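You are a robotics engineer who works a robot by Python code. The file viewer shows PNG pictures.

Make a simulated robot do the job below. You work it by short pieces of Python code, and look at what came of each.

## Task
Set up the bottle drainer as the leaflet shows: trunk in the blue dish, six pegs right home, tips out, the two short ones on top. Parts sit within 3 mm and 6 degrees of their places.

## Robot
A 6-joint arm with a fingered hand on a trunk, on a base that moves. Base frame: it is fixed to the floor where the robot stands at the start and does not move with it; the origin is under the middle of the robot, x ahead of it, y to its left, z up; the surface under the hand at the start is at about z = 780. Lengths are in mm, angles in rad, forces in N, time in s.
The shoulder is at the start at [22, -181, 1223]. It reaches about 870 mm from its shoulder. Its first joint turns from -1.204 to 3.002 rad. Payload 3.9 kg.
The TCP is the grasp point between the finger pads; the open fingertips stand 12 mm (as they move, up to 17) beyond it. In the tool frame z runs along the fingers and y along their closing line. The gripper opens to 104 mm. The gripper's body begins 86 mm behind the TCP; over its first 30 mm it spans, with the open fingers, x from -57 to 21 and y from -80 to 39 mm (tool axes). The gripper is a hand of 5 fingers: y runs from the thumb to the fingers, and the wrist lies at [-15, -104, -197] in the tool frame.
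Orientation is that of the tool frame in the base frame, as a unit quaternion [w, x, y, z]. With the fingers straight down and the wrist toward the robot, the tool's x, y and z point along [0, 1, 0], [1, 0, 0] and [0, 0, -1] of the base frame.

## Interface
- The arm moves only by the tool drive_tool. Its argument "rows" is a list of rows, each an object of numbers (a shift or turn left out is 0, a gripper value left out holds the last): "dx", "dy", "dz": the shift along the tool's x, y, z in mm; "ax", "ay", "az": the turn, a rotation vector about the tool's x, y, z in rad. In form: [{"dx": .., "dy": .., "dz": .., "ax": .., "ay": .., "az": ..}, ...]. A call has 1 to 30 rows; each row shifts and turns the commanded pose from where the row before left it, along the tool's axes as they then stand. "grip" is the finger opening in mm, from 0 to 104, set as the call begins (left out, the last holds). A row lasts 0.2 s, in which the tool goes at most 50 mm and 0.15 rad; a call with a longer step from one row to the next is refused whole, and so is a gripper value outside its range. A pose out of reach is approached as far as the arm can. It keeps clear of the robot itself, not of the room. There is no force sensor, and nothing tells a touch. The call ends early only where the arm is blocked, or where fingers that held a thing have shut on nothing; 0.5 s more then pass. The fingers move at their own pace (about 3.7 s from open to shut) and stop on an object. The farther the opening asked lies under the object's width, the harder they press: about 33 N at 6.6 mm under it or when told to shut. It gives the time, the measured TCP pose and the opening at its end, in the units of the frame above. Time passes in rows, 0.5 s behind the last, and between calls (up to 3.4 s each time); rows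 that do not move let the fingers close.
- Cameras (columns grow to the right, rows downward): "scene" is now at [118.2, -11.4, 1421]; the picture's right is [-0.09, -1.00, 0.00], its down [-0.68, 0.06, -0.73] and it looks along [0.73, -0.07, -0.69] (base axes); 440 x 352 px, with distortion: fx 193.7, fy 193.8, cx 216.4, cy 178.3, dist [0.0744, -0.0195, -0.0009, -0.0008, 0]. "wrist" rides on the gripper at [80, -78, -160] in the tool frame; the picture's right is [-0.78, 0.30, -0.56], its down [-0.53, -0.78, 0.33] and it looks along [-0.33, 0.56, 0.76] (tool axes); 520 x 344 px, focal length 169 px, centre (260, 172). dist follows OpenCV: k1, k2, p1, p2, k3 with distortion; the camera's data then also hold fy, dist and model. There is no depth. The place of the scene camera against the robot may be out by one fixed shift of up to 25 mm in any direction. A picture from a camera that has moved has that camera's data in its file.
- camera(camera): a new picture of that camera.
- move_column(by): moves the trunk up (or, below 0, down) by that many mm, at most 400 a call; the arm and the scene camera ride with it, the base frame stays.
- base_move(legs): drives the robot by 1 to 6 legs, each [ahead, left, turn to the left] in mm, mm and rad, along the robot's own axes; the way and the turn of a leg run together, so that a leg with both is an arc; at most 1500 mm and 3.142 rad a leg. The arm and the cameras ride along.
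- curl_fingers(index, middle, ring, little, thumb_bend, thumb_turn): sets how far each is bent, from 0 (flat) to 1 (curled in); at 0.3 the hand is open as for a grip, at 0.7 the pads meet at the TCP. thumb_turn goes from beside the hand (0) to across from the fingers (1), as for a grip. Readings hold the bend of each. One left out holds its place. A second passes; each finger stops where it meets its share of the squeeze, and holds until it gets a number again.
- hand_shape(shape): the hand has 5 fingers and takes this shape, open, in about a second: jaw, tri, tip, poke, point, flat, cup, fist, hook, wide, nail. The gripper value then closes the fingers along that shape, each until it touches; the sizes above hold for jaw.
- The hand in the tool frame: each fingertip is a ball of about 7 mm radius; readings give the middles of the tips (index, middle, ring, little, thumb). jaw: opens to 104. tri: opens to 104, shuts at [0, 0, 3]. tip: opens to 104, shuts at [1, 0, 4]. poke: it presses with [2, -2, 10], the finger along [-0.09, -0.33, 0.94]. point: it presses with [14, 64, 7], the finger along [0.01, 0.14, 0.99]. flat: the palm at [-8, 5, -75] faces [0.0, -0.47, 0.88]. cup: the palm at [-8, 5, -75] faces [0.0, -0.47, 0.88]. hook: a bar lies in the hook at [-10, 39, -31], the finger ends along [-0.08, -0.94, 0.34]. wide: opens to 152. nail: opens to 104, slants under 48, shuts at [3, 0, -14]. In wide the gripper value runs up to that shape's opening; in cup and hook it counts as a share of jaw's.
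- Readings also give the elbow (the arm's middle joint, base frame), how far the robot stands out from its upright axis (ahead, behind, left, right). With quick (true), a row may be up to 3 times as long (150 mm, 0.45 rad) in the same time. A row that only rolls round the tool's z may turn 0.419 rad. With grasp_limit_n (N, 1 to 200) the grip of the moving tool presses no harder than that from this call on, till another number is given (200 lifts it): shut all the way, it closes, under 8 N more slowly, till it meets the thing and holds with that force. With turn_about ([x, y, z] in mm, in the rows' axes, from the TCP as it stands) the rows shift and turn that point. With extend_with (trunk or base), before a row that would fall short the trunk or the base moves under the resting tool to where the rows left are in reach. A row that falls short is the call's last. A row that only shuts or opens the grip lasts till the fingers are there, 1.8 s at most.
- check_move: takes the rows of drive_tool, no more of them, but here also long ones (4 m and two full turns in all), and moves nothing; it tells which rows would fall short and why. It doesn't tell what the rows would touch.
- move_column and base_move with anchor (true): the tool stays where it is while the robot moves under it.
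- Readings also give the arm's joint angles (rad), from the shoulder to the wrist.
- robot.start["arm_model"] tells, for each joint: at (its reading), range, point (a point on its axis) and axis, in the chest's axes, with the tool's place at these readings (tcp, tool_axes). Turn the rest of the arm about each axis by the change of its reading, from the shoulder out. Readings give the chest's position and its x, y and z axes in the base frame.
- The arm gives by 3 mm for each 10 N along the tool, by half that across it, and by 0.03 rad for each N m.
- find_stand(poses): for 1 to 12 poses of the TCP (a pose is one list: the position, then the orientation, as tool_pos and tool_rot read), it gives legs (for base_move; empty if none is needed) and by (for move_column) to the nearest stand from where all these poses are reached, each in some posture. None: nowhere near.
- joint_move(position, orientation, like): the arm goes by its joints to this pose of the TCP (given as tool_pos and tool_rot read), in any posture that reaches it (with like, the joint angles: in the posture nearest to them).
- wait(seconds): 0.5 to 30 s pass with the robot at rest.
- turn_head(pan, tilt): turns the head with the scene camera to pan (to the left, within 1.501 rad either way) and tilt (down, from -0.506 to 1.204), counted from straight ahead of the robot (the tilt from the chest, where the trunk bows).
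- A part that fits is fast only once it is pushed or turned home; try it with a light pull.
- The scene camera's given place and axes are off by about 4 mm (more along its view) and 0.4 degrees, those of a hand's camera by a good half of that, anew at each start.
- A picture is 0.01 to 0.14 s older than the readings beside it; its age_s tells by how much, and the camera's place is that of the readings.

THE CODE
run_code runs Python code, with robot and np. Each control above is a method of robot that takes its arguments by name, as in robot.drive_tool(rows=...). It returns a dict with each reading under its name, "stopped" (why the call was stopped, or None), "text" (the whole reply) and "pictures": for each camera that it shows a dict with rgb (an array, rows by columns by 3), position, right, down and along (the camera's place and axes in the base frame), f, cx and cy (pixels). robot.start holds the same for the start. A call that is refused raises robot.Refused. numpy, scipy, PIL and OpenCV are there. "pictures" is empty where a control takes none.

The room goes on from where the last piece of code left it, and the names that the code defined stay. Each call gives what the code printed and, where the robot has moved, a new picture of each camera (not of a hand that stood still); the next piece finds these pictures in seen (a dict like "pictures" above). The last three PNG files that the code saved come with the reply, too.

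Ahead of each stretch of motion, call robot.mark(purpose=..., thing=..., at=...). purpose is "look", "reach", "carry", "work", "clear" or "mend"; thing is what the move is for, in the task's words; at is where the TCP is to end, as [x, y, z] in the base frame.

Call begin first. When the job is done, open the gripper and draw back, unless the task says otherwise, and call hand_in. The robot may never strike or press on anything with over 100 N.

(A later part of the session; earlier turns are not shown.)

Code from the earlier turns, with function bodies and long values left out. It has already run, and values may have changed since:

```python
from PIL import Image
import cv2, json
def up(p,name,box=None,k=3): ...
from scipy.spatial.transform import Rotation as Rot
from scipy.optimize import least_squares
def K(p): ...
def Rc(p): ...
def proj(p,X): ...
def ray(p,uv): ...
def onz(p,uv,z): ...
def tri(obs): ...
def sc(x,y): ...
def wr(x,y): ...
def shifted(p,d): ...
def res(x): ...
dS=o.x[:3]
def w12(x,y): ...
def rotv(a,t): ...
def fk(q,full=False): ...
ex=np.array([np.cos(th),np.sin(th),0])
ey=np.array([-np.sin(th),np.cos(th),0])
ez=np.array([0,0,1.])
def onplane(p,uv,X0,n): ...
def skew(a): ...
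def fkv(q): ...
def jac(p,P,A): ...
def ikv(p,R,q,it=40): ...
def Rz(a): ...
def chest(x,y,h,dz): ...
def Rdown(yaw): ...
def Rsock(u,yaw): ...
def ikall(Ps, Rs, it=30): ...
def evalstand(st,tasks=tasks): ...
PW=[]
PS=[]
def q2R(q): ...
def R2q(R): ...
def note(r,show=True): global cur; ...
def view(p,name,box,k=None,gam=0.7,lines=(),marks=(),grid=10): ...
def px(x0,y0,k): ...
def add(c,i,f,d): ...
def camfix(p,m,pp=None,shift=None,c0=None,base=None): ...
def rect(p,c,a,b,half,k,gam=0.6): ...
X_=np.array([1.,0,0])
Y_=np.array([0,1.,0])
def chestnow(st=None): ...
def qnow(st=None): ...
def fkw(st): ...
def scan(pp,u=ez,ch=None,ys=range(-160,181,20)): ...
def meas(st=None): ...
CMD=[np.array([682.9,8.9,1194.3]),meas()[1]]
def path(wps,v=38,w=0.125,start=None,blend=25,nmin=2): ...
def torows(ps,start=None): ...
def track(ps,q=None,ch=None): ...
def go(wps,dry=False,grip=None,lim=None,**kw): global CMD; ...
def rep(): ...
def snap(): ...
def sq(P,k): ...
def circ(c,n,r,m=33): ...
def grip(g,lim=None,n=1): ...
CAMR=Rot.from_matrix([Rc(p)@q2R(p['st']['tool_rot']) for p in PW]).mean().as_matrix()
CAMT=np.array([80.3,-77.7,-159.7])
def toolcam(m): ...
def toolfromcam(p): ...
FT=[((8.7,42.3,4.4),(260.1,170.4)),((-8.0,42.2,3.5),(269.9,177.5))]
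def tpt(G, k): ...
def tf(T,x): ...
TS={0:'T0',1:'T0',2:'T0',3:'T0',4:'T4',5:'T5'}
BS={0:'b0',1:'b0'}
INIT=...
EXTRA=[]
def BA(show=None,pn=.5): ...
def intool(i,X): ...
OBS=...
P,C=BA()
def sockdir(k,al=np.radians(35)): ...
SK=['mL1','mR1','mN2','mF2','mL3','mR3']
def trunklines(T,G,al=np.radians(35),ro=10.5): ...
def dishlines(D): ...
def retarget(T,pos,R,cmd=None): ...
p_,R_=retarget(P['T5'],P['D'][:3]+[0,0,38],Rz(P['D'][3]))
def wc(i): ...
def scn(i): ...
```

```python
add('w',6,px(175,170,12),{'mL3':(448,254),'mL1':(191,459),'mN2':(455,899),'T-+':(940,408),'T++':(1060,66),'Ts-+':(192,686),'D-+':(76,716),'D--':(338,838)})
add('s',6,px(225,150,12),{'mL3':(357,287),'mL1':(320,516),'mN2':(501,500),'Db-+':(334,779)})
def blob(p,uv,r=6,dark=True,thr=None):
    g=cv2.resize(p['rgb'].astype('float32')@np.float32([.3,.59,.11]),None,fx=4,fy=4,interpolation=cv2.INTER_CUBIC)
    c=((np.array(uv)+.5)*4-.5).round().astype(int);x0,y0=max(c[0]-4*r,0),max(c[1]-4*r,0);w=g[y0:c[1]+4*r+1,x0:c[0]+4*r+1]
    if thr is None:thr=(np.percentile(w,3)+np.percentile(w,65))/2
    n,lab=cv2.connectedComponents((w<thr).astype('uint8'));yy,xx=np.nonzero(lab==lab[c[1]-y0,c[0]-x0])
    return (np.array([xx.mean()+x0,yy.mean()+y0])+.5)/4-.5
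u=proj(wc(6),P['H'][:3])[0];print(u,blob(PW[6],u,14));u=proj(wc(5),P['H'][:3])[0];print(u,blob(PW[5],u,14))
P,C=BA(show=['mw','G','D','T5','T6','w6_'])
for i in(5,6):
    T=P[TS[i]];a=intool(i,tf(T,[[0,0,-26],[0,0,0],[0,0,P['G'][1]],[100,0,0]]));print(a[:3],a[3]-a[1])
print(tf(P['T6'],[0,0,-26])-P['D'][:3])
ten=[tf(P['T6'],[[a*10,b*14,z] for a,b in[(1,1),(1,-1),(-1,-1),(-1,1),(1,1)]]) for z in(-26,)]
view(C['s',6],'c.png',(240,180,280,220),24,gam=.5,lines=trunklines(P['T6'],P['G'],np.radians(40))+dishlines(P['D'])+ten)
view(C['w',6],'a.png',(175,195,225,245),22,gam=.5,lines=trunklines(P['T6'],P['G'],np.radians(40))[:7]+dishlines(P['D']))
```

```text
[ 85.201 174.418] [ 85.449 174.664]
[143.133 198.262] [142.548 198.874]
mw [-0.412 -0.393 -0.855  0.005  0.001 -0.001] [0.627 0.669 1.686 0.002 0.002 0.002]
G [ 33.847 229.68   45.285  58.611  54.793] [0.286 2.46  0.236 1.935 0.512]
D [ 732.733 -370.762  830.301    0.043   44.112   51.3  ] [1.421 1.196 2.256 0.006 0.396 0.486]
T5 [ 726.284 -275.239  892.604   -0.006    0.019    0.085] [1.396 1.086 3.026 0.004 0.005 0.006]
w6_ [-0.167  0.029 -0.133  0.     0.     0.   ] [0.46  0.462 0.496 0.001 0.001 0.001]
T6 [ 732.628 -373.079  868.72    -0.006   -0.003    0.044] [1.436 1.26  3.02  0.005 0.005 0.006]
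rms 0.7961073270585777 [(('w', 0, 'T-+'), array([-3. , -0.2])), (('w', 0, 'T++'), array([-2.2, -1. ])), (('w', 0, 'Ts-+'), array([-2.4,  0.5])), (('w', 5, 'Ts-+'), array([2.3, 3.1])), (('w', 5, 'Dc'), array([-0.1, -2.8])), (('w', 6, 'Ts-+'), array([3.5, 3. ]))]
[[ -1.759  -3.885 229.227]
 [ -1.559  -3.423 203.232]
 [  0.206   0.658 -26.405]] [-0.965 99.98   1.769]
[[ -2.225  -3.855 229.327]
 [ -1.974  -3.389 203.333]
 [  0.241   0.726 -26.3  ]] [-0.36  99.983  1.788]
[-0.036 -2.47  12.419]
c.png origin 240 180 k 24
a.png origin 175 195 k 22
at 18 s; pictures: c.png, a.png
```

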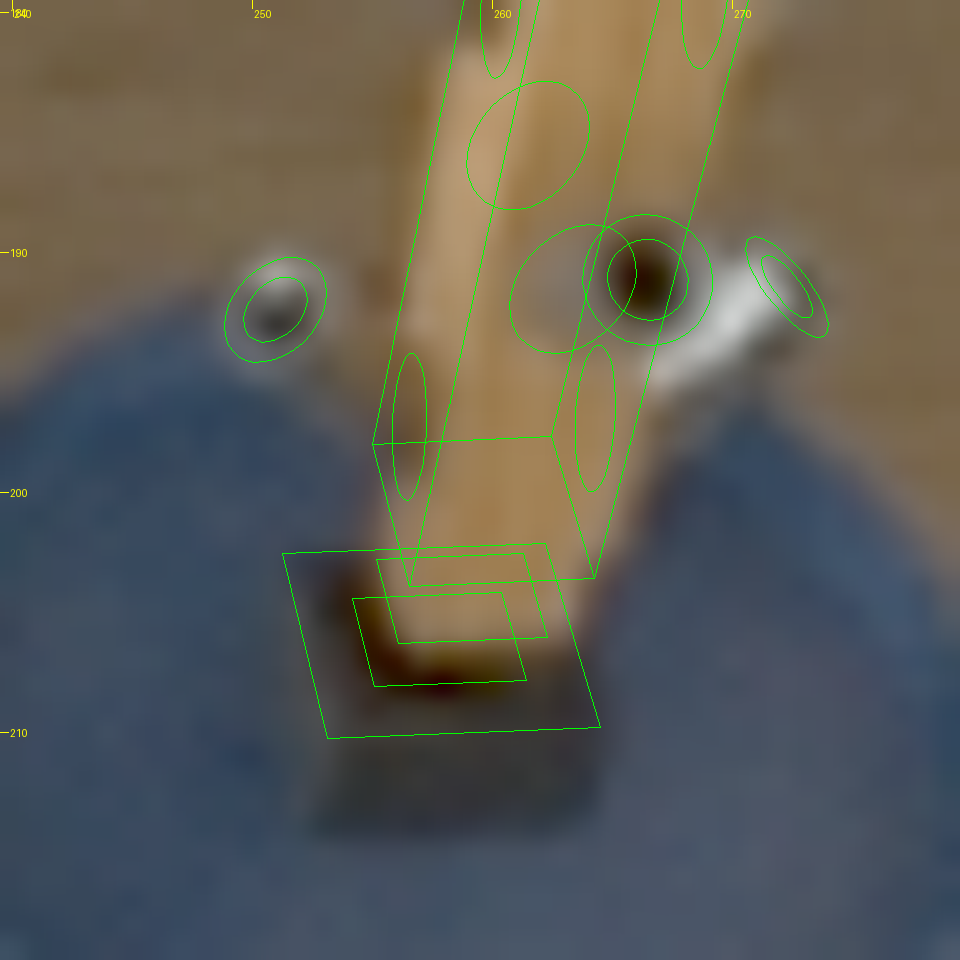

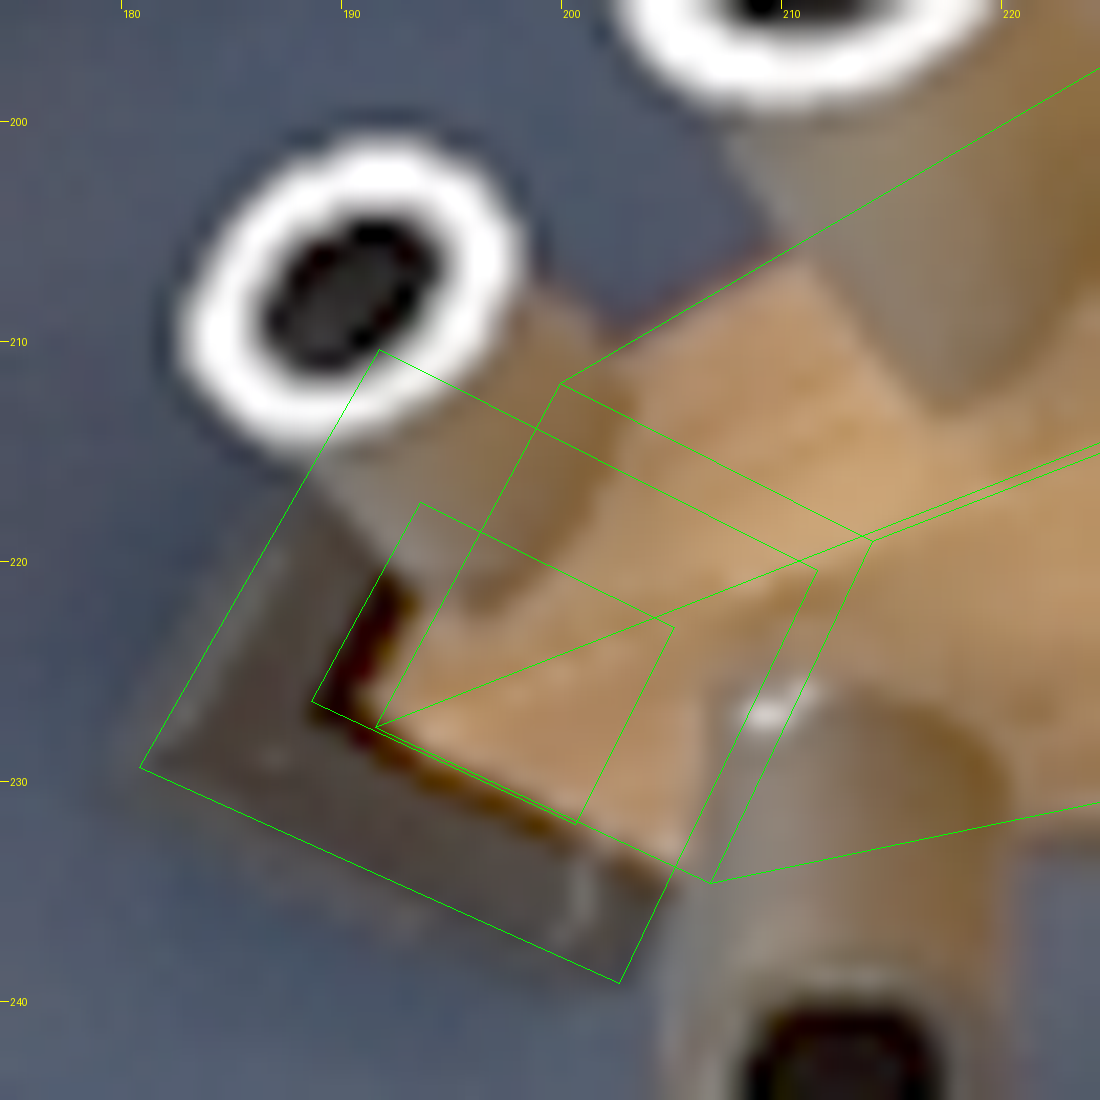

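```python
p_,R_=retarget(P['T6'],P['D'][:3]+[0,-0.2,35],Rz(P['D'][3]));print(p_)
go([(p_,R_),(p_-[0,0,27],R_)],v=6,blend=1)
snap()
view(wc(7),'a.png',(175,170,275,260),12,gam=.5)
```

```text
[ 734.004 -370.944 1067.986]
rows 8 err 0.000 sv 0.23 margin 0.56 qend [ 0.21  0.8   1.82  0.5  -1.39  0.55]
t 19.4 cmd [ 734.  -370.9 1041. ] meas-cmd (tool) [-0.  -0.7 -0.2] [-0.002  0.007 -0.001] gap 25.4 chest z 1342.0
snap 7 [-0.  -0.7 -0.2] cam in cmd [  79.8  -79.6 -160.5] gap 25.4 [[7.5, 20.1, 3.6], [-9.9, 20.3, 2.8], [-24.1, -4.4, -66.8], [-36.5, -5.0, -69.8], [-1.4, -24.5, 3.4]]
a.png origin 175 170 k 12
at 19 s; pictures: scene, wrist, a.png
```

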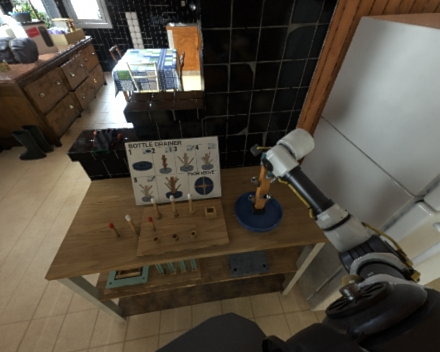

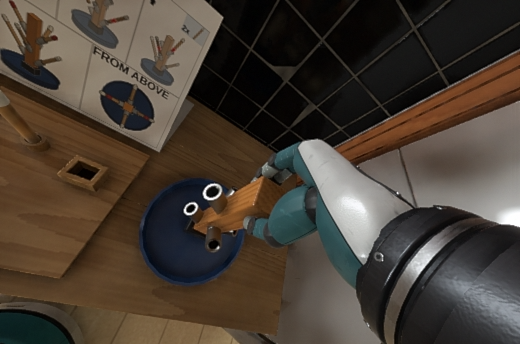

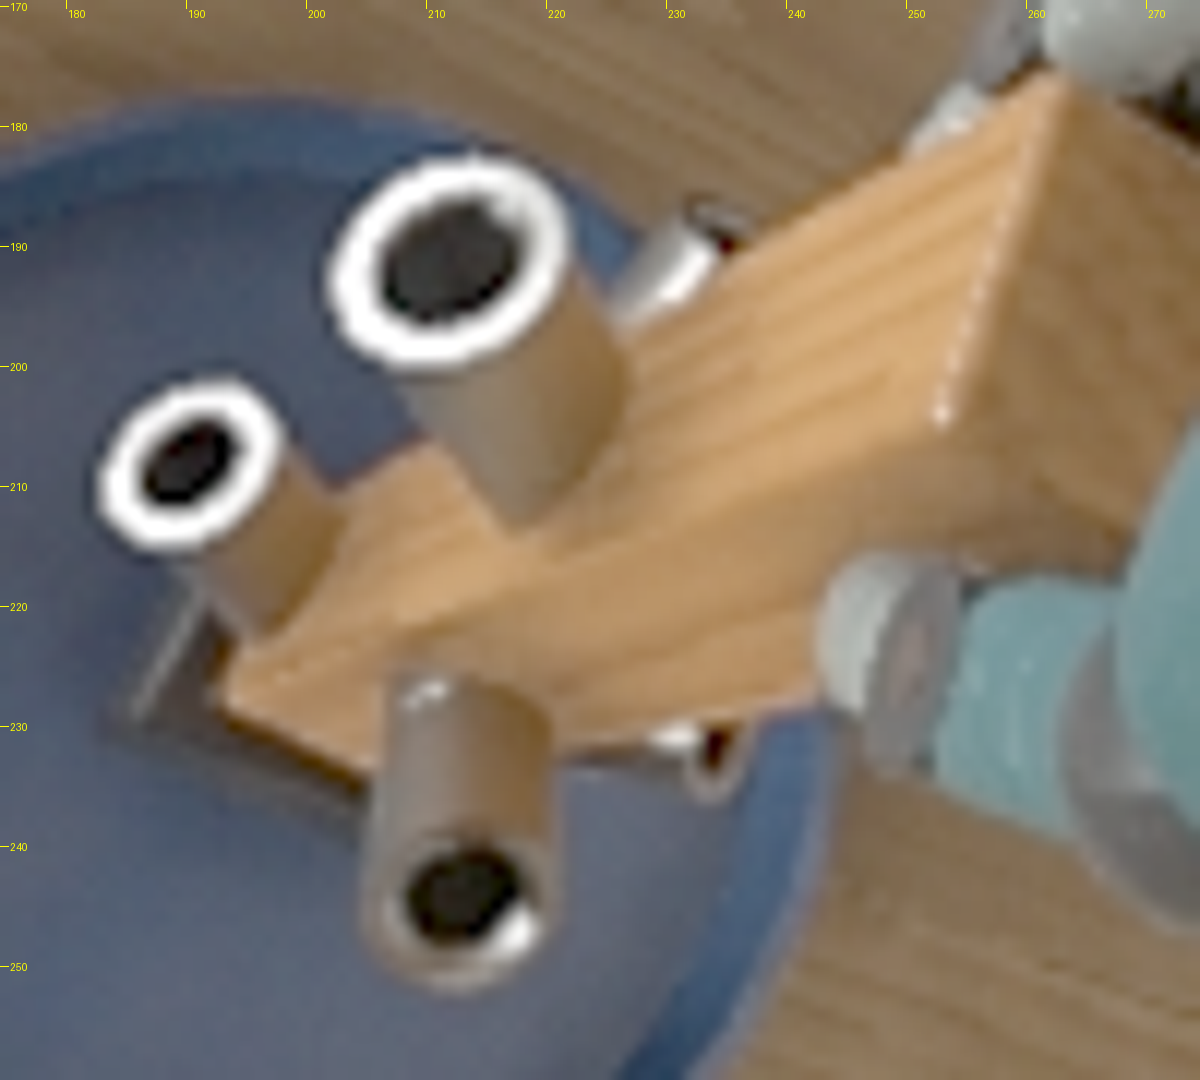

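```python
robot.mark(purpose='work',thing='trunk',at=(CMD[0]-[0,0,17]).tolist())
go([(CMD[0]-[0,0,17],CMD[1])],v=5)
snap()
view(wc(8),'a.png',(175,170,275,260),12,gam=.5)
```

```text
rows 6 err 0.000 sv 0.25 margin 0.62 qend [ 0.19  0.77  1.8   0.48 -1.35  0.54]
t 20.7 cmd [ 734.  -370.9 1024. ] meas-cmd (tool) [ 0.2 -1.9 -5. ] [-0.004  0.005 -0.001] gap 25.7 chest z 1342.7
snap 8 [ 0.2 -1.9 -5. ] cam in cmd [  80.8  -80.1 -163.6] gap 25.7 [[7.5, 20.1, 3.6], [-10.1, 20.3, 2.9], [-24.1, -4.4, -66.8], [-36.5, -5.0, -69.8], [-1.4, -24.5, 3.4]]
a.png origin 175 170 k 12
at 21 s; pictures: scene, wrist, a.png
```

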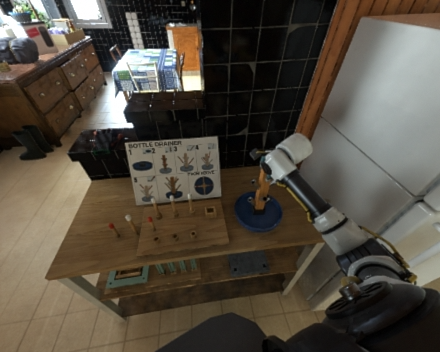

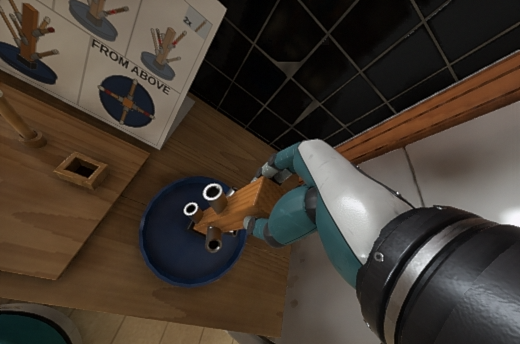

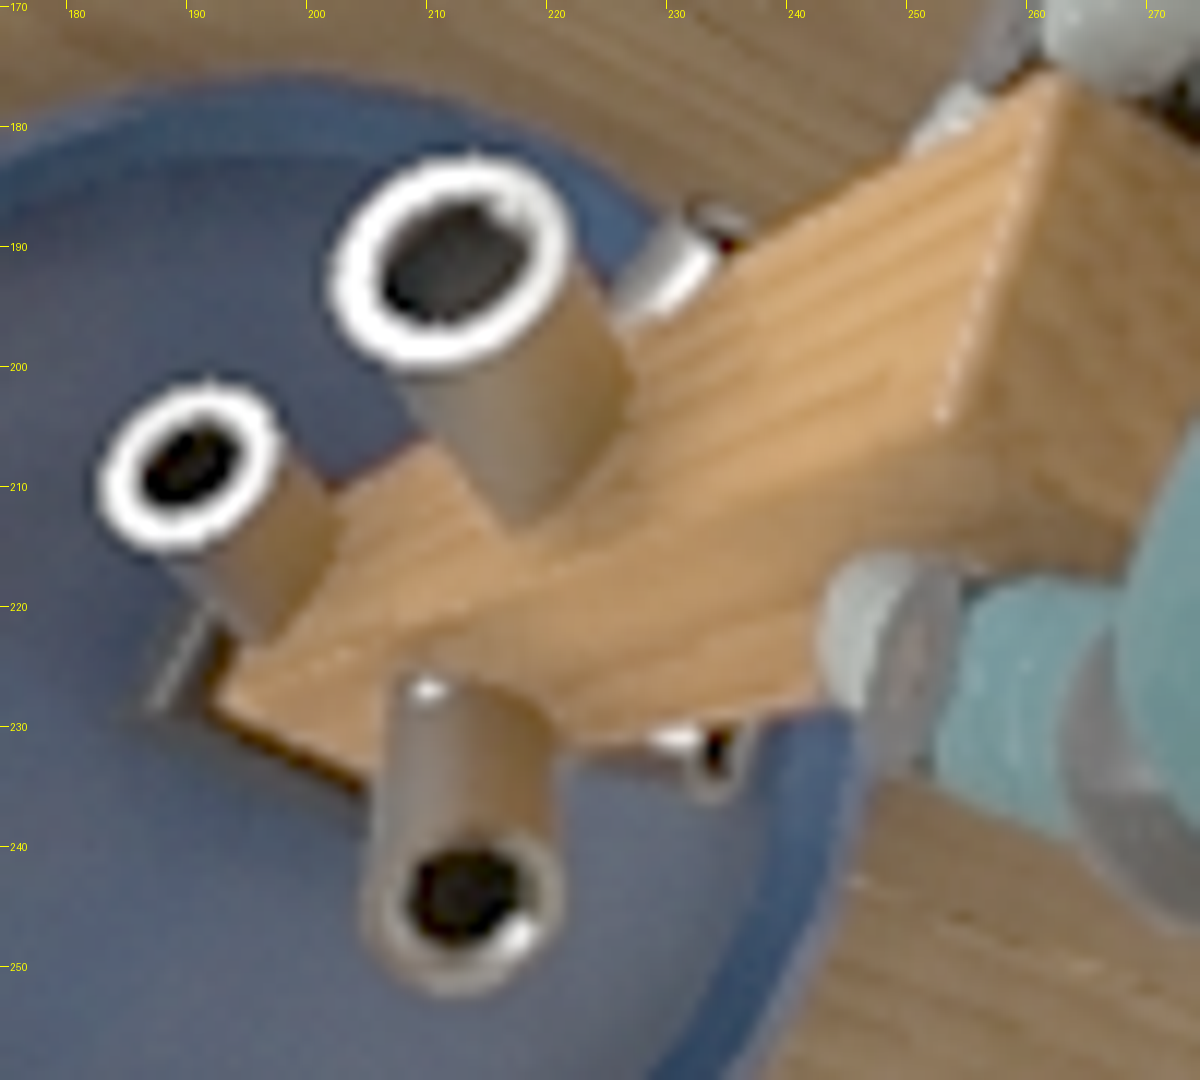

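```python
go([(CMD[0]-[0,0,5],CMD[1])],v=4)
snap()
# static-scene tracker: table and leaflet planes
LTL=P['leaf TL'];LBL=P['leaf BL'];Lu=-Rz(0.143)@Y_;Lv=(LTL-LBL);Lv=Lv-Lu*(Lv@Lu);LH=np.linalg.norm(Lv);Lv/=LH;Ln=np.cross(Lu,Lv)
def gray(p): return cv2.cvtColor((255*(p['rgb']/255.)**.6).astype('uint8'),cv2.COLOR_RGB2GRAY)
def flow(i,j,uv,win=15):
    a=np.float32(uv).reshape(-1,1,2);b,ok,e=cv2.calcOpticalFlowPyrLK(gray(PW[i]),gray(PW[j]),a,None,winSize=(win,win),maxLevel=2,criteria=(3,50,.001));return (b-a)[:,0]
def rel(i,j,uv,X):
    c=wc(i);d=flow(i,j,uv);X=np.array(X)
    o=least_squares(lambda x:np.r_[(proj(camfix(c,np.zeros(6),x),X)-proj(c,X)-d).ravel(),x[3:]*10],np.zeros(6),loss='soft_l1',f_scale=.15)
    c2=camfix(c,np.zeros(6),o.x);return (toolfromcam(c2)[0]-toolfromcam(c)[0]).round(2),o.x[3:].round(4),np.median(np.abs(o.fun)).round(2),len(X)
def statics(i):
    c=wc(i);uv=cv2.goodFeaturesToTrack(gray(PW[i]),400,.003,5)[:,0];U=[];Xs=[]
    for u in uv:
        if u[0]>175 and u[1]>135:continue
        X=onplane(c,u,LBL,Ln);a,b=(X-LBL)@Lu,(X-LBL)@Lv
        if 5<a<390 and 5<b<LH-5 and (X-c['position'])@c['along']>0:U.append(u);Xs.append(X);continue
        X=onz(c,u,788)
        if ray(c,u)[2]<0 and 530<X@ex<800 and -700<X@ey<350 and np.linalg.norm(X[:2]-P['D'][:2])>135:U.append(u);Xs.append(X)
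    return U,Xs
for i in(6,7,8):print(rel(i,i+1,*statics(i)),flow(i,i+1,[(212,191),(190,208),(213,244)]).round(2).ravel())
```

```text
rows 3 err 0.000 sv 0.27 margin 0.67 qend [ 0.19  0.76  1.79  0.47 -1.33  0.54]
t 21.5 cmd [ 734.  -370.9 1019. ] meas-cmd (tool) [ 0.5 -2.3 -9.6] [-0.011  0.004 -0.003] gap 25.3 chest z 1343.5
snap 9 [ 0.5 -2.3 -9.6] cam in cmd [  81.7  -81.6 -167.2] gap 25.3 [[7.5, 20.1, 3.6], [-10.1, 20.3, 2.9], [-24.1, -4.4, -66.8], [-36.5, -5.0, -69.8], [-1.4, -24.5, 3.4]]
(array([  1.16,   0.03, -32.  ]), array([-0.004,  0.01 , -0.006]), np.float64(0.16), 140) [-0.09  0.57 -0.15  0.36  0.5   0.25]
(array([ -0.2 ,   0.03, -14.6 ]), array([-0.002, -0.001, -0.001]), np.float64(0.09), 130) [0.11 0.03 0.01 0.21 0.15 0.2 ]
(array([-0.72,  0.15, -0.32]), array([-0.003, -0.003, -0.001]), np.float64(0.04), 128) [ 0.06 -0.02 -0.06  0.12  0.04  0.24]
at 22 s; pictures: scene, wrist
```

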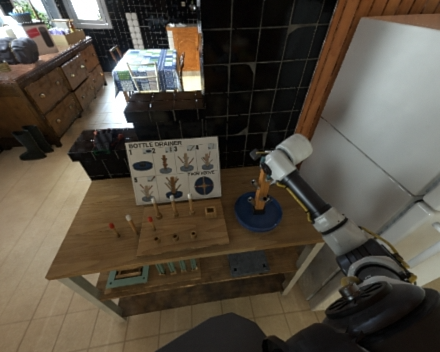

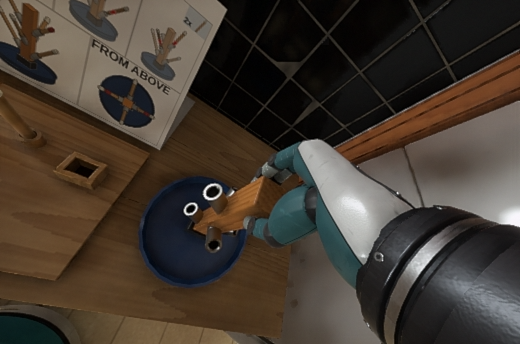

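```python
robot.mark(purpose='work',thing='trunk',at=[734,-371,1031])
go([(np.r_[CMD[0][:2],1031],CMD[1])],v=6)
snap()
print(rel(9,10,*statics(9)),flow(9,10,[(212,191),(190,208),(213,244)]).round(2).ravel())
Image.fromarray(np.hstack([cv2.resize(gray(PW[i])[170:290,130:260],None,fx=5,fy=5,interpolation=cv2.INTER_CUBIC) for i in(9,10)])).save('a.png')
```

```text
rows 5 err 0.000 sv 0.27 margin 0.65 qend [ 0.21  0.77  1.79  0.48 -1.36  0.54]
t 22.8 cmd [ 734.  -370.9 1031. ] meas-cmd (tool) [-0.4 -2.7 -0.7] [-0.002  0.007  0.   ] gap 25.3 chest z 1341.8
snap 10 [-0.4 -2.7 -0.7] cam in cmd [  80.3  -79.6 -160.4] gap 25.3 [[7.5, 20.1, 3.6], [-10.1, 20.3, 2.9], [-24.1, -4.4, -66.8], [-36.5, -5.0, -69.8], [-1.4, -24.5, 3.4]]
(array([ 1.05, -0.26,  3.19]), array([0.007, 0.006, 0.003]), np.float64(0.11), 133) [-0.19 -0.12  0.24 -0.54 -0.31 -0.53]
at 23 s; pictures: scene, wrist, a.png
```

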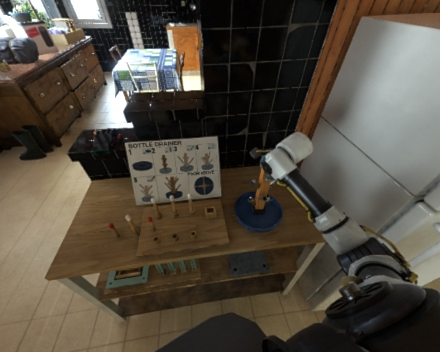

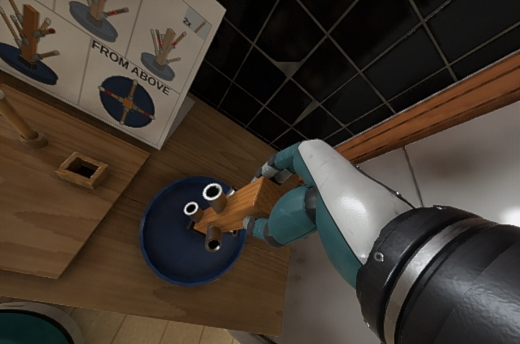

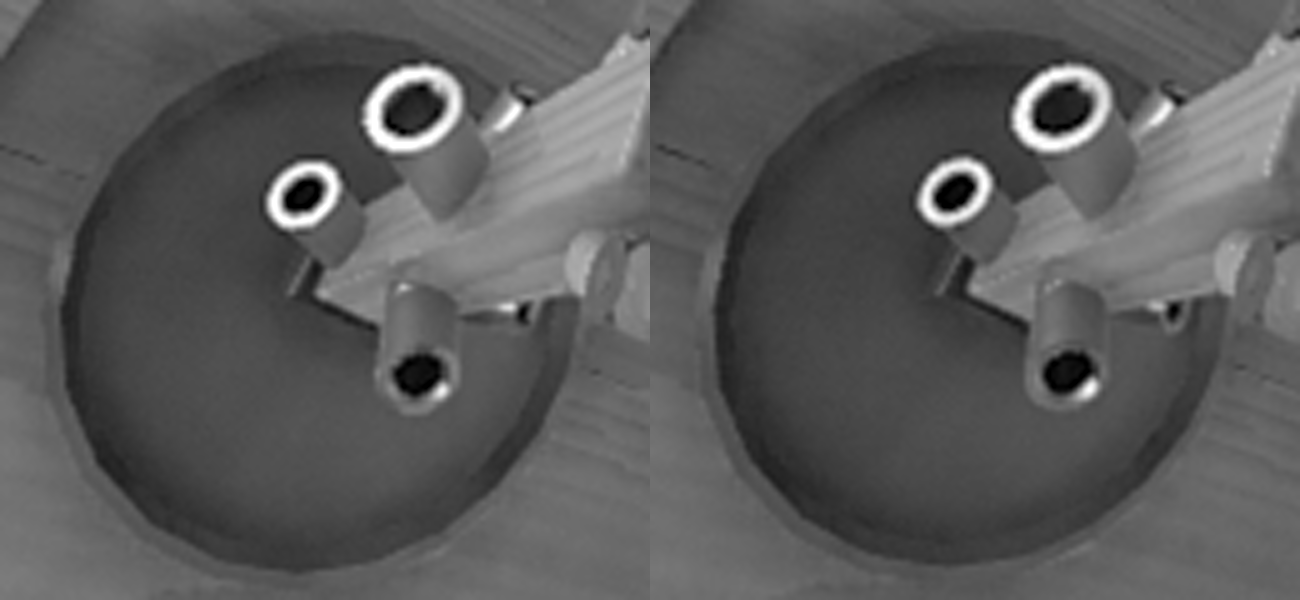

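```python
from scipy.ndimage import map_coordinates,gaussian_filter
def rim(i,cen=(192,230)):
    im=PW[i]['rgb'].astype(float);g=gaussian_filter(im[...,0]-im[...,2],.6);L=gaussian_filter(im@[.3,.59,.11],.5);out=[]
    for a in np.radians(np.r_[15:290:3]):
        r=np.arange(38,66,.1);d=np.array([np.cos(a),np.sin(a)]);u=cen+r[:,None]*d
        v=map_coordinates(g,[u[:,1],u[:,0]],order=1);k=np.argmax(v>(v[:20].mean()+v[-20:].mean())/2);out.append(u[k])
    return np.array(out)
def camrel(i,j):
    c=wc(i);uv,X=statics(i);d=flow(i,j,uv);X=np.array(X)
    o=least_squares(lambda x:np.r_[(proj(camfix(c,np.zeros(6),x),X)-proj(c,X)-d).ravel(),x[3:]*10],np.zeros(6),loss='soft_l1',f_scale=.15)
    return dict(camfix(c,np.zeros(6),o.x),rgb=PW[j]['rgb'])
for j in(7,8,9,10):
    c=camrel(9,j);U=rim(j);Xr=np.array([onz(c,u,812) for u in U])
    o=least_squares(lambda x:np.linalg.norm(Xr[:,:2]-x[:2],axis=1)-x[2],[732,-370,110],loss='soft_l1');print(j,o.x,o.fun.std())
Image.fromarray(np.hstack([rect(camrel(9,j),P['D'][:3],-Y_,-X_,40,5,.5) for j in(7,8,9,10)])).save('a.png')
Image.fromarray(np.hstack([cv2.resize((255*(PS[i]['rgb'][180:240,228:290]/255.)**.5).astype('uint8'),None,fx=8,fy=8,interpolation=cv2.INTER_CUBIC) for i in(8,9,10)])).save('b.png')
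for j in(8,10):
    a=np.float32([[258,229],[240,221],[279,220],[257,212],[250,196],[210,209],[263,197]]).reshape(-1,1,2)
    f=lambda p:np.clip(128+2*(p['rgb'][...,0].astype(float)-p['rgb'][...,2]),0,255).astype('uint8')
    print((cv2.calcOpticalFlowPyrLK(f(PS[9]),f(PS[j]),a,None,winSize=(13,13),maxLevel=0)[0]-a)[:,0].round(2).tolist())
    print((cv2.calcOpticalFlowPyrLK(gray(PS[9]),gray(PS[j]),a,None,winSize=(11,11),maxLevel=0)[0]-a)[:,0].round(2).tolist())
```

```text
7 [ 734.091 -370.951  110.995] 0.4084789704650787
8 [ 733.415 -370.538  110.566] 0.3913739109335794
9 [ 733.322 -370.576  110.677] 0.3742660703112804
10 [ 733.745 -370.758  110.692] 0.40892044590729876
[[-0.03999999910593033, 0.09000000357627869], [0.1899999976158142, 0.20000000298023224], [0.07000000029802322, 0.10000000149011612], [0.029999999329447746, 0.03999999910593033], [-0.009999999776482582, -0.019999999552965164], [-0.029999999329447746, 0.029999999329447746], [0.029999999329447746, -0.029999999329447746]]
[[-0.12999999523162842, 0.14000000059604645], [-0.1599999964237213, 0.03999999910593033], [-0.029999999329447746, 0.14000000059604645], [0.05999999865889549, 0.029999999329447746], [0.009999999776482582, 0.0], [-0.05999999865889549, 0.05999999865889549], [-0.07000000029802322, -0.029999999329447746]]
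[[0.2199999988079071, 0.1599999964237213], [0.1599999964237213, 0.20000000298023224], [-0.0, 0.3100000023841858], [0.10000000149011612, -0.1599999964237213], [-0.07000000029802322, -0.10999999940395355], [-0.07000000029802322, 0.11999999731779099], [0.28999999165534973, -0.4399999976158142]]
[[-0.23000000417232513, 0.20999999344348907], [-0.4099999964237213, 0.019999999552965164], [-0.09000000357627869, 0.550000011920929], [0.14000000059604645, -0.23999999463558197], [0.12999999523162842, -0.4099999964237213], [-0.10999999940395355, 0.09000000357627869], [-0.15000000596046448, -0.27000001072883606]]
at 23 s; pictures: a.png, b.png
```

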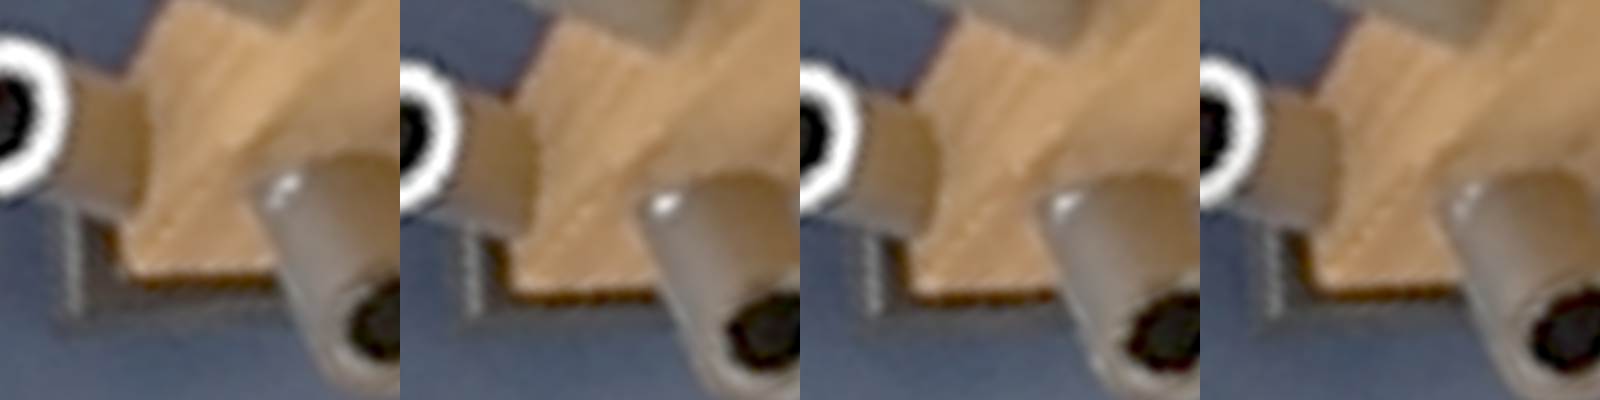

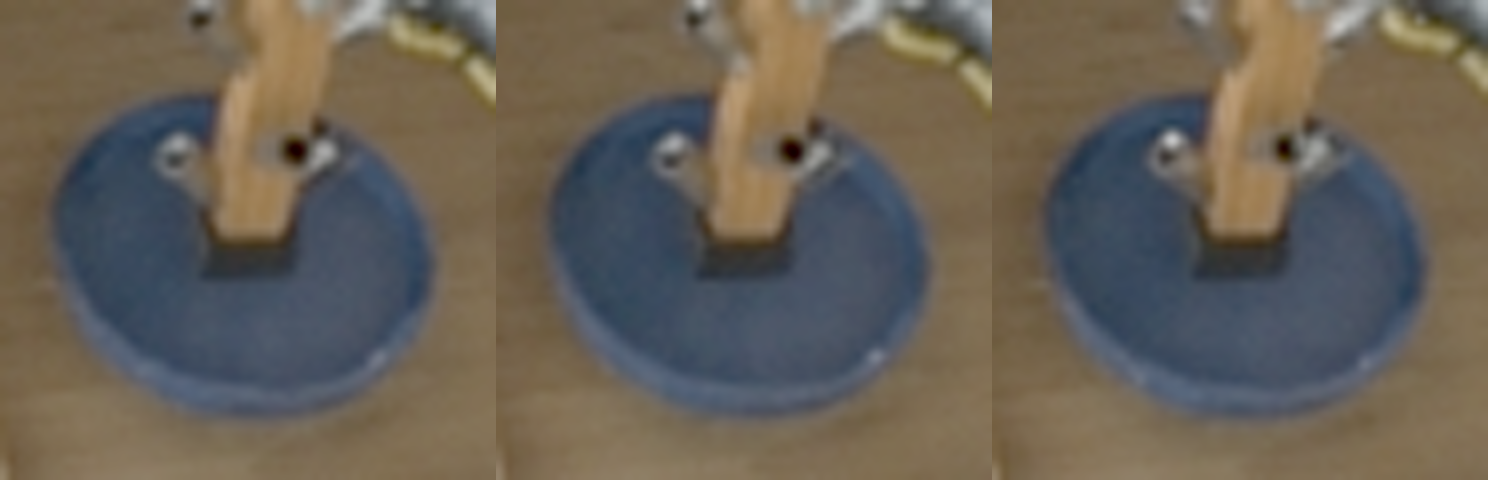

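```python
robot.mark(purpose='work',thing='trunk',at=[734,-371,1028])
xy=CMD[0][:2].copy()
go([(np.r_[xy,1058],CMD[1])],v=12)
go([(np.r_[xy,1015],CMD[1])],v=8)
snap()
go([(np.r_[xy,1029.8],CMD[1])],v=6)
snap()
for j in(11,12):print(rel(9,j,*statics(9)),flow(9,j,[(212,191),(190,208),(213,244),(253,203)]).round(2).ravel())
```

```text
rows 5 err 0.000 sv 0.24 margin 0.59 qend [ 0.23  0.82  1.84  0.53 -1.42  0.56]
t 24.2 cmd [ 734.  -370.9 1058. ] meas-cmd (tool) [-0.7 -0.4 -0.7] [-0.004  0.005 -0.001] gap 25.3 chest z 1341.8
rows 8 err 0.000 sv 0.24 margin 0.59 qend [ 0.19  0.76  1.78  0.47 -1.33  0.54]
t 26.3 cmd [ 734.  -370.9 1015. ] meas-cmd (tool) [ -0.9  -0.8 -12.2] [-0.011  0.001  0.   ] gap 25.8 chest z 1343.2
snap 11 [ -0.9  -0.8 -12.2] cam in cmd [  81.5  -81.1 -171.1] gap 25.8 [[8.6, 20.3, 3.9], [-8.1, 19.7, 3.1], [-24.1, -4.4, -66.8], [-36.5, -5.0, -69.8], [-1.4, -24.5, 3.4]]
rows 5 err 0.000 sv 0.27 margin 0.65 qend [ 0.21  0.77  1.79  0.48 -1.36  0.53]
t 28.0 cmd [ 734.  -370.9 1029.8] meas-cmd (tool) [ 0.3 -2.2 -0.2] [0.    0.004 0.   ] gap 25.3 chest z 1340.3
snap 12 [ 0.3 -2.2 -0.2] cam in cmd [  79.6  -80.6 -159.1] gap 25.3 [[8.6, 20.3, 3.9], [-8.1, 19.7, 3.1], [-24.1, -4.4, -66.8], [-36.5, -5.0, -69.8], [0.0, -24.6, 2.6]]
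(array([ 0.15, -0.32, -1.16]), array([-0.005, -0.003, -0.002]), np.float64(0.11), 133) [-0.68 -0.05 -0.66  0.62 -0.62  0.47 -0.65  0.28]
(array([ 0.32, -0.8 ,  2.39]), array([0.005, 0.004, 0.001]), np.float64(0.04), 133) [-0.87 -0.3  -0.33 -0.55 -0.81 -0.5  -1.62  0.25]
at 28 s; pictures: scene, wrist
```

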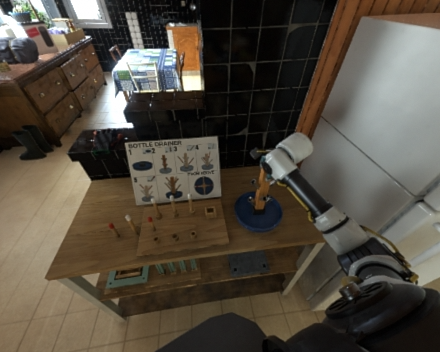

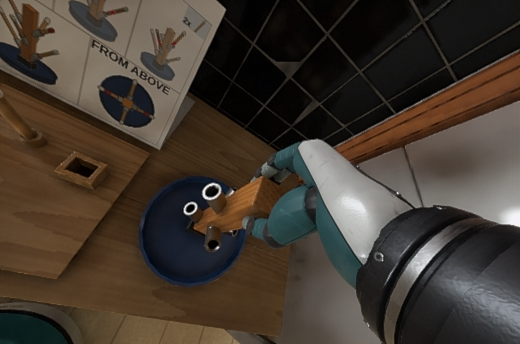

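```python
for j in(9,10,11,12):
    c=camrel(9,j);U=rim(j);Xr=np.array([onz(c,u,812) for u in U])
    o=least_squares(lambda x:np.linalg.norm(Xr[:,:2]-x[:2],axis=1)-x[2],[732,-370,110],loss='soft_l1');print(j,o.x,o.fun.std())
    ks=['mL3','mL1','mN2','T-+'];uv=np.array([[o_[3] for o_ in OBS if o_[:3]==('w',6,k)][0] for k in ks]);uv2=proj(C['w',6],tf(P['T6'],[tpt(P['G'],k) for k in ks]))+flow(6,j,uv)
    o=least_squares(lambda T:np.r_[(proj(c,tf(T,[tpt(P['G'],k) for k in ks]))-uv2).ravel()/.15,(T[:2]-[733.3,-370.6])/.4],P['T6']);print('   T',o.x)
Image.fromarray(np.hstack([rect(camrel(9,j),P['D'][:3],-Y_,-X_,40,5,.5) for j in(9,10,11,12)])).save('a.png')
al=np.radians(40);TF=np.r_[733,-370.7,824,0,0,.043]
def sockw(k,T=None): T=TF if T is None else T;return tf(T,tpt(P['G'],k)),Rot.from_rotvec(T[3:]).apply(sockdir(k,al))
for k in SK[:4]:
    m,u=sockw(k);print(k,m);scan([m+u*70,m+u*110,m+u*140],u)
for k in('w4 tip','w3 tip','w2 tip'):
    print(k);scan([P[k]-[0,0,20],P[k]+[0,0,60],P[k]+[0,0,140]])
```

```text
9 [ 733.322 -370.576  110.677] 0.3742660703112804
   T [ 732.864 -369.476  825.047    0.      -0.005    0.06 ]
10 [ 733.745 -370.758  110.692] 0.40892044590729876
   T [ 733.238 -369.725  826.575    0.      -0.001    0.053]
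11 [ 733.41  -370.362  110.504] 0.4181535496595464
   T [ 732.897 -369.282  824.176   -0.      -0.009    0.059]
12 [ 733.609 -370.631  110.68 ] 0.3715504476874538
   T [ 733.039 -369.36   826.613    0.      -0.007    0.056]
mL1 [ 731.053 -325.457  882.612]
-60 [0.38 0.34 0.31] [ 0.68 -0.02  0.57 -1.29 -1.6   1.6 ]
-40 [0.39 0.34 0.31] [ 0.53 -0.01  0.88 -1.24 -1.44  1.16]
-20 [0.4  0.35 0.32] [ 0.44  0.    1.1  -1.08 -1.31  0.73]
0 [0.43 0.38 0.34] [ 0.41  0.03  1.26 -0.83 -1.27  0.29]
20 [0.48 0.42 0.38] [ 0.42  0.08  1.35 -0.55 -1.33 -0.13]
40 [0.54 0.48 0.44] [ 0.47  0.13  1.36 -0.28 -1.44 -0.49]
60 [0.43 0.35 0.3 ] [ 0.56  0.18  1.29 -0.07 -1.58 -0.81]
80 [0.31 0.23 0.18] [ 0.68  0.2   1.12  0.06 -1.7  -1.11]
100 [0.23 0.15 0.1 ] [ 0.84  0.2   0.83  0.1  -1.77 -1.41]
mR1 [ 734.947 -415.943  882.612]
-100 [0.25 0.2  0.18] [ 0.72  0.69  0.78  0.55 -1.76  1.68]
-80 [0.4  0.36 0.33] [ 0.45  0.79  1.12  0.74 -1.6   1.56]
-60 [0.46 0.4  0.35] [ 0.24  0.89  1.3   0.91 -1.34  1.38]
-40 [0.44 0.36 0.3 ] [ 0.07  0.99  1.37  1.09 -1.03  1.11]
-20 [0.41 0.34 0.28] [-0.01  1.05  1.34  1.37 -0.8   0.66]
0 [0.38 0.34 0.3 ] [ 0.05  1.05  1.18  1.78 -0.78 -0.01]
20 [0.27 0.25 0.23] [ 0.27  0.99  0.85  2.   -1.04 -0.65]
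mN2 [ 687.757 -372.647  937.404]
-100 [0.26 0.16 0.08] [ 0.03  0.26  1.92 -0.54 -1.75  2.28]
-80 [0.49 0.39 0.32] [-0.08  0.26  1.94 -0.66 -1.52  2.06]
-60 [0.55 0.4  0.29] [-0.2   0.31  1.96 -0.73 -1.28  1.9 ]
-40 [0.54 0.39 0.28] [-0.33  0.42  1.97 -0.77 -1.06  1.8 ]
-20 [0.51 0.38 0.02] [-0.45  0.59  1.95 -0.81 -0.85  1.77]
180 [0.11 0.2  0.  ] [ 0.1   0.8   2.    0.85 -1.9  -2.39]
mF2 [ 778.243 -368.753  937.404]
w4 tip
-60 [0.   0.16 0.14] [ 1.07 -0.22  0.05 -0.78 -1.31  1.97]
-40 [0.18 0.16 0.14] [ 0.74 -0.22  0.68 -0.81 -1.31  1.45]
-20 [0.2  0.17 0.16] [ 0.61 -0.2   0.93 -0.71 -1.18  1.03]
0 [0.24 0.22 0.2 ] [ 0.54 -0.16  1.09 -0.49 -1.09  0.59]
20 [0.3  0.29 0.28] [ 0.52 -0.1   1.19 -0.18 -1.07  0.15]
40 [0.38 0.37 0.37] [ 0.55 -0.02  1.2   0.14 -1.12 -0.27]
60 [0.45 0.45 0.38] [ 0.62  0.05  1.12  0.42 -1.22 -0.66]
80 [0.45 0.47 0.3 ] [ 0.76  0.09  0.9   0.62 -1.32 -1.05]
w3 tip
-40 [-0.01  0.06  0.04] [ 1.06 -0.3   0.03 -0.88 -1.16  1.79]
-20 [0.1  0.07 0.04] [ 0.75 -0.3   0.63 -0.83 -1.12  1.23]
0 [0.13 0.09 0.07] [ 0.65 -0.27  0.86 -0.64 -1.02  0.75]
20 [0.17 0.15 0.13] [ 0.62 -0.23  0.99 -0.35 -0.98  0.26]
40 [0.24 0.22 0.21] [ 0.63 -0.16  1.03 -0.01 -1.03 -0.2 ]
60 [0.31 0.3  0.29] [ 0.71 -0.09  0.95  0.28 -1.12 -0.62]
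80 [0.32 0.36 0.35] [ 0.87 -0.04  0.71  0.51 -1.2  -1.03]
w2 tip
20 [0.08 0.04 0.02] [ 0.76 -0.32  0.66 -0.51 -0.86  0.47]
40 [0.13 0.1  0.08] [ 0.77 -0.27  0.74 -0.15 -0.88 -0.07]
60 [0.2  0.17 0.16] [ 0.86 -0.21  0.65  0.18 -0.95 -0.55]
at 28 s; pictures: a.png
```

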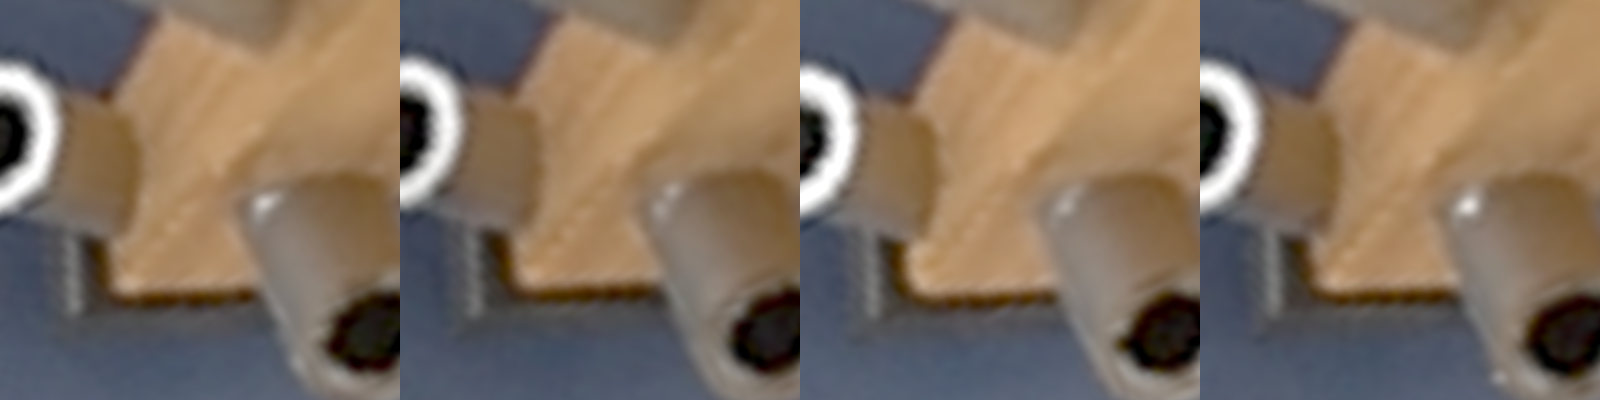

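```python
robot.mark(purpose='work',thing='trunk',at=[734,-371,1027])
go([(np.r_[xy-[0.8,0],1025.5],CMD[1])],v=6)
robot.mark(purpose='clear',thing='trunk',at=[734,-371,1085])
grip(50)
Rg=Rdown(np.radians(40));g=np.r_[P['w4 tip'][:2],885]-Rg[:,1]*0.0
robot.mark(purpose='reach',thing='long peg',at=g.tolist())
go([(np.r_[xy,1090],CMD[1]),(np.array([730,-250,1090]),Rdown(0.3)),(g+[0,0,105],Rg),(g+[0,0,58],Rg)],v=36,blend=20)
snap()
view(wc(13),'a.png',(170,150,330,310),7,gam=.6,marks=proj(wc(13),[P['w4 tip']]))
```

```text
rows 2 err 0.000 sv 0.26 margin 0.65 qend [ 0.19  0.78  1.81  0.49 -1.35  0.55]
t 28.8 cmd [ 733.2 -370.9 1025.5] meas-cmd (tool) [-0.2 -1.5 -2.8] [-0.005  0.004 -0.001] gap 25.2 chest z 1342.3
None [[8.8, 32.9, 4.1], [-9.5, 32.2, 2.8], [-24.8, -7.0, -58.6], [-35.3, -9.6, -64.4], [0.4, -33.0, 3.3]]
t 30.2 cmd [ 733.2 -370.9 1025.5] meas-cmd (tool) [ 0.  -1.2 -0.8] [-0.002  0.007  0.   ] gap 50.7 chest z 1342.3
rows 15 err 0.000 sv 0.22 margin 0.34 qend [ 0.57 -0.03  1.32  0.13 -1.27 -0.25]
t 33.7 cmd [728.1 -63.7 943. ] meas-cmd (tool) [ 1.3 -1.4  0. ] [ 0.003  0.001 -0.001] gap 50.8 chest z 1342.3
snap 13 [ 1.3 -1.4  0. ] cam in cmd [  80.9  -78.9 -160. ] gap 50.8 [[8.8, 32.9, 4.1], [-9.5, 32.2, 2.8], [-25.5, -6.9, -56.0], [-37.1, -8.4, -61.9], [0.4, -33.0, 3.3]]
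a.png origin 170 150 k 7
at 34 s; pictures: scene, wrist, a.png
```

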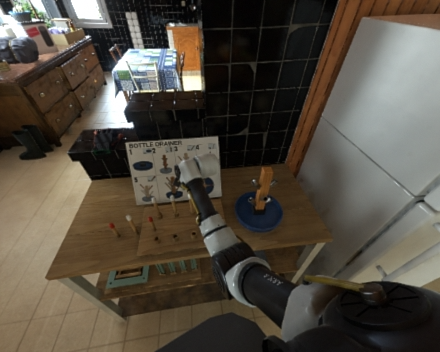

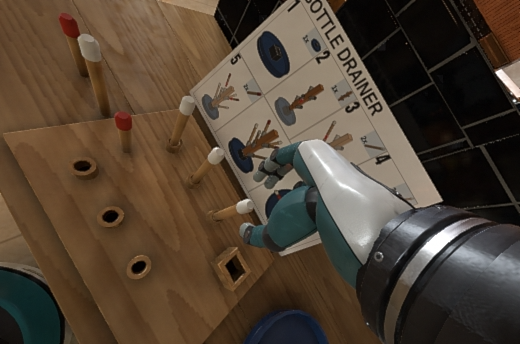

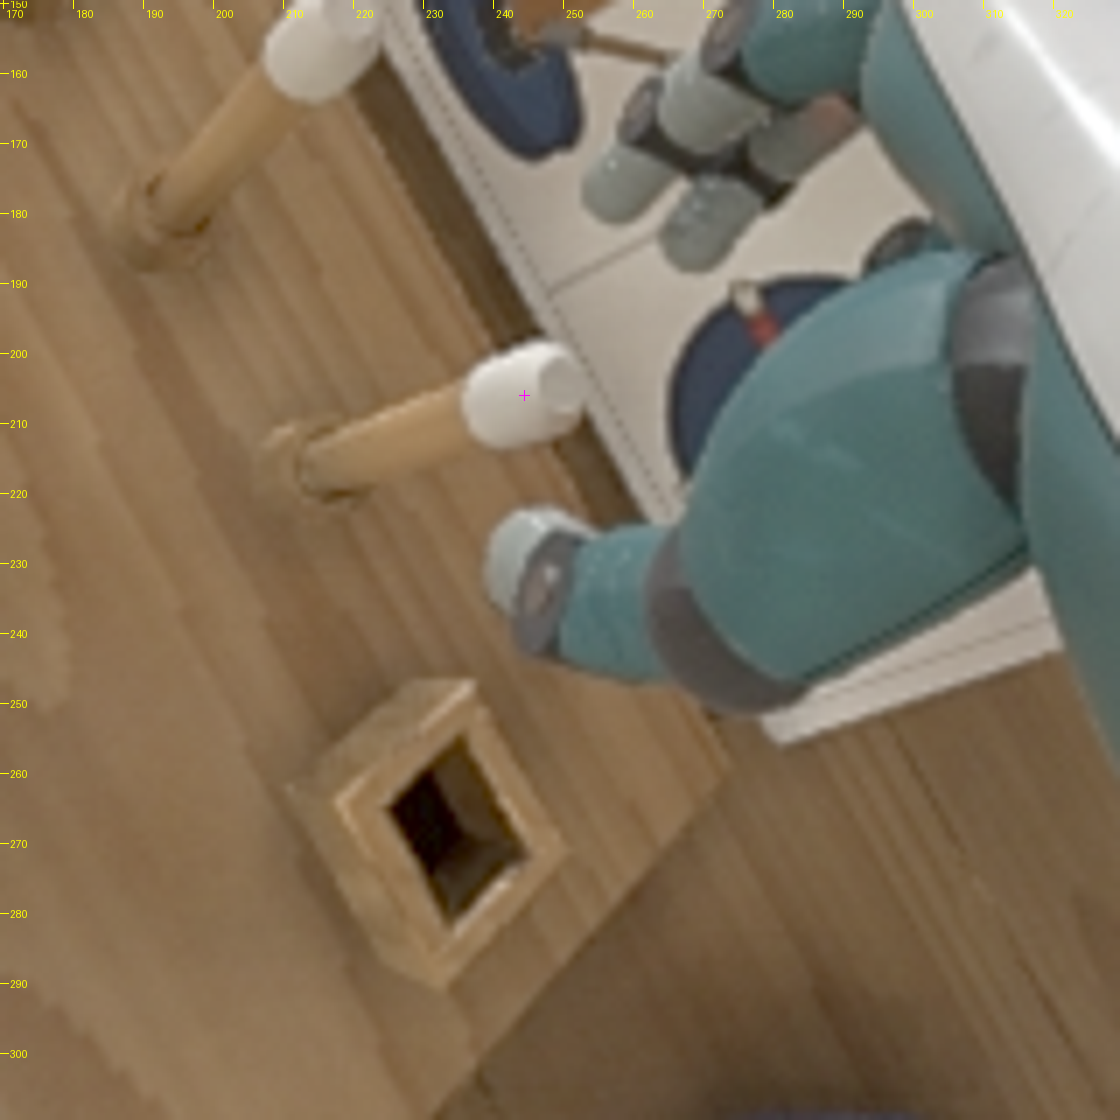

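```python
def peglines(c,foot,u,L,rs=6,rc=8.5,rt=6,lc=21):
    foot=np.array(foot,float);u=np.array(u,float);u/=np.linalg.norm(u);top=foot+u*L;cb=top-u*lc
    n=np.cross(u,foot-c['position']);n/=np.linalg.norm(n)
    return [circ(foot,u,rs),circ(cb,u,rc),circ(top,u,rt)]+[np.array([foot+sg*rs*n,cb+sg*rs*n]) for sg in(1,-1)]
c=wc(13);Ls=[]
for k,L in(('red1 tip',90),('w1 tip',130),('red2 tip',90),('w2 tip',130),('w3 tip',130),('w4 tip',130)):Ls+=peglines(c,P[k]-ez*(L-10),ez,L)
view(c,'a.png',(45,5,205,165),7,gam=.6,lines=Ls)
view(c,'b.png',(60,85,260,285),6,gam=.6)
view(c,'c.png',(45,5,205,165),7,gam=.6)
```

```text
a.png origin 45 5 k 7
b.png origin 60 85 k 6
c.png origin 45 5 k 7
at 34 s; pictures: a.png, b.png, c.png
```

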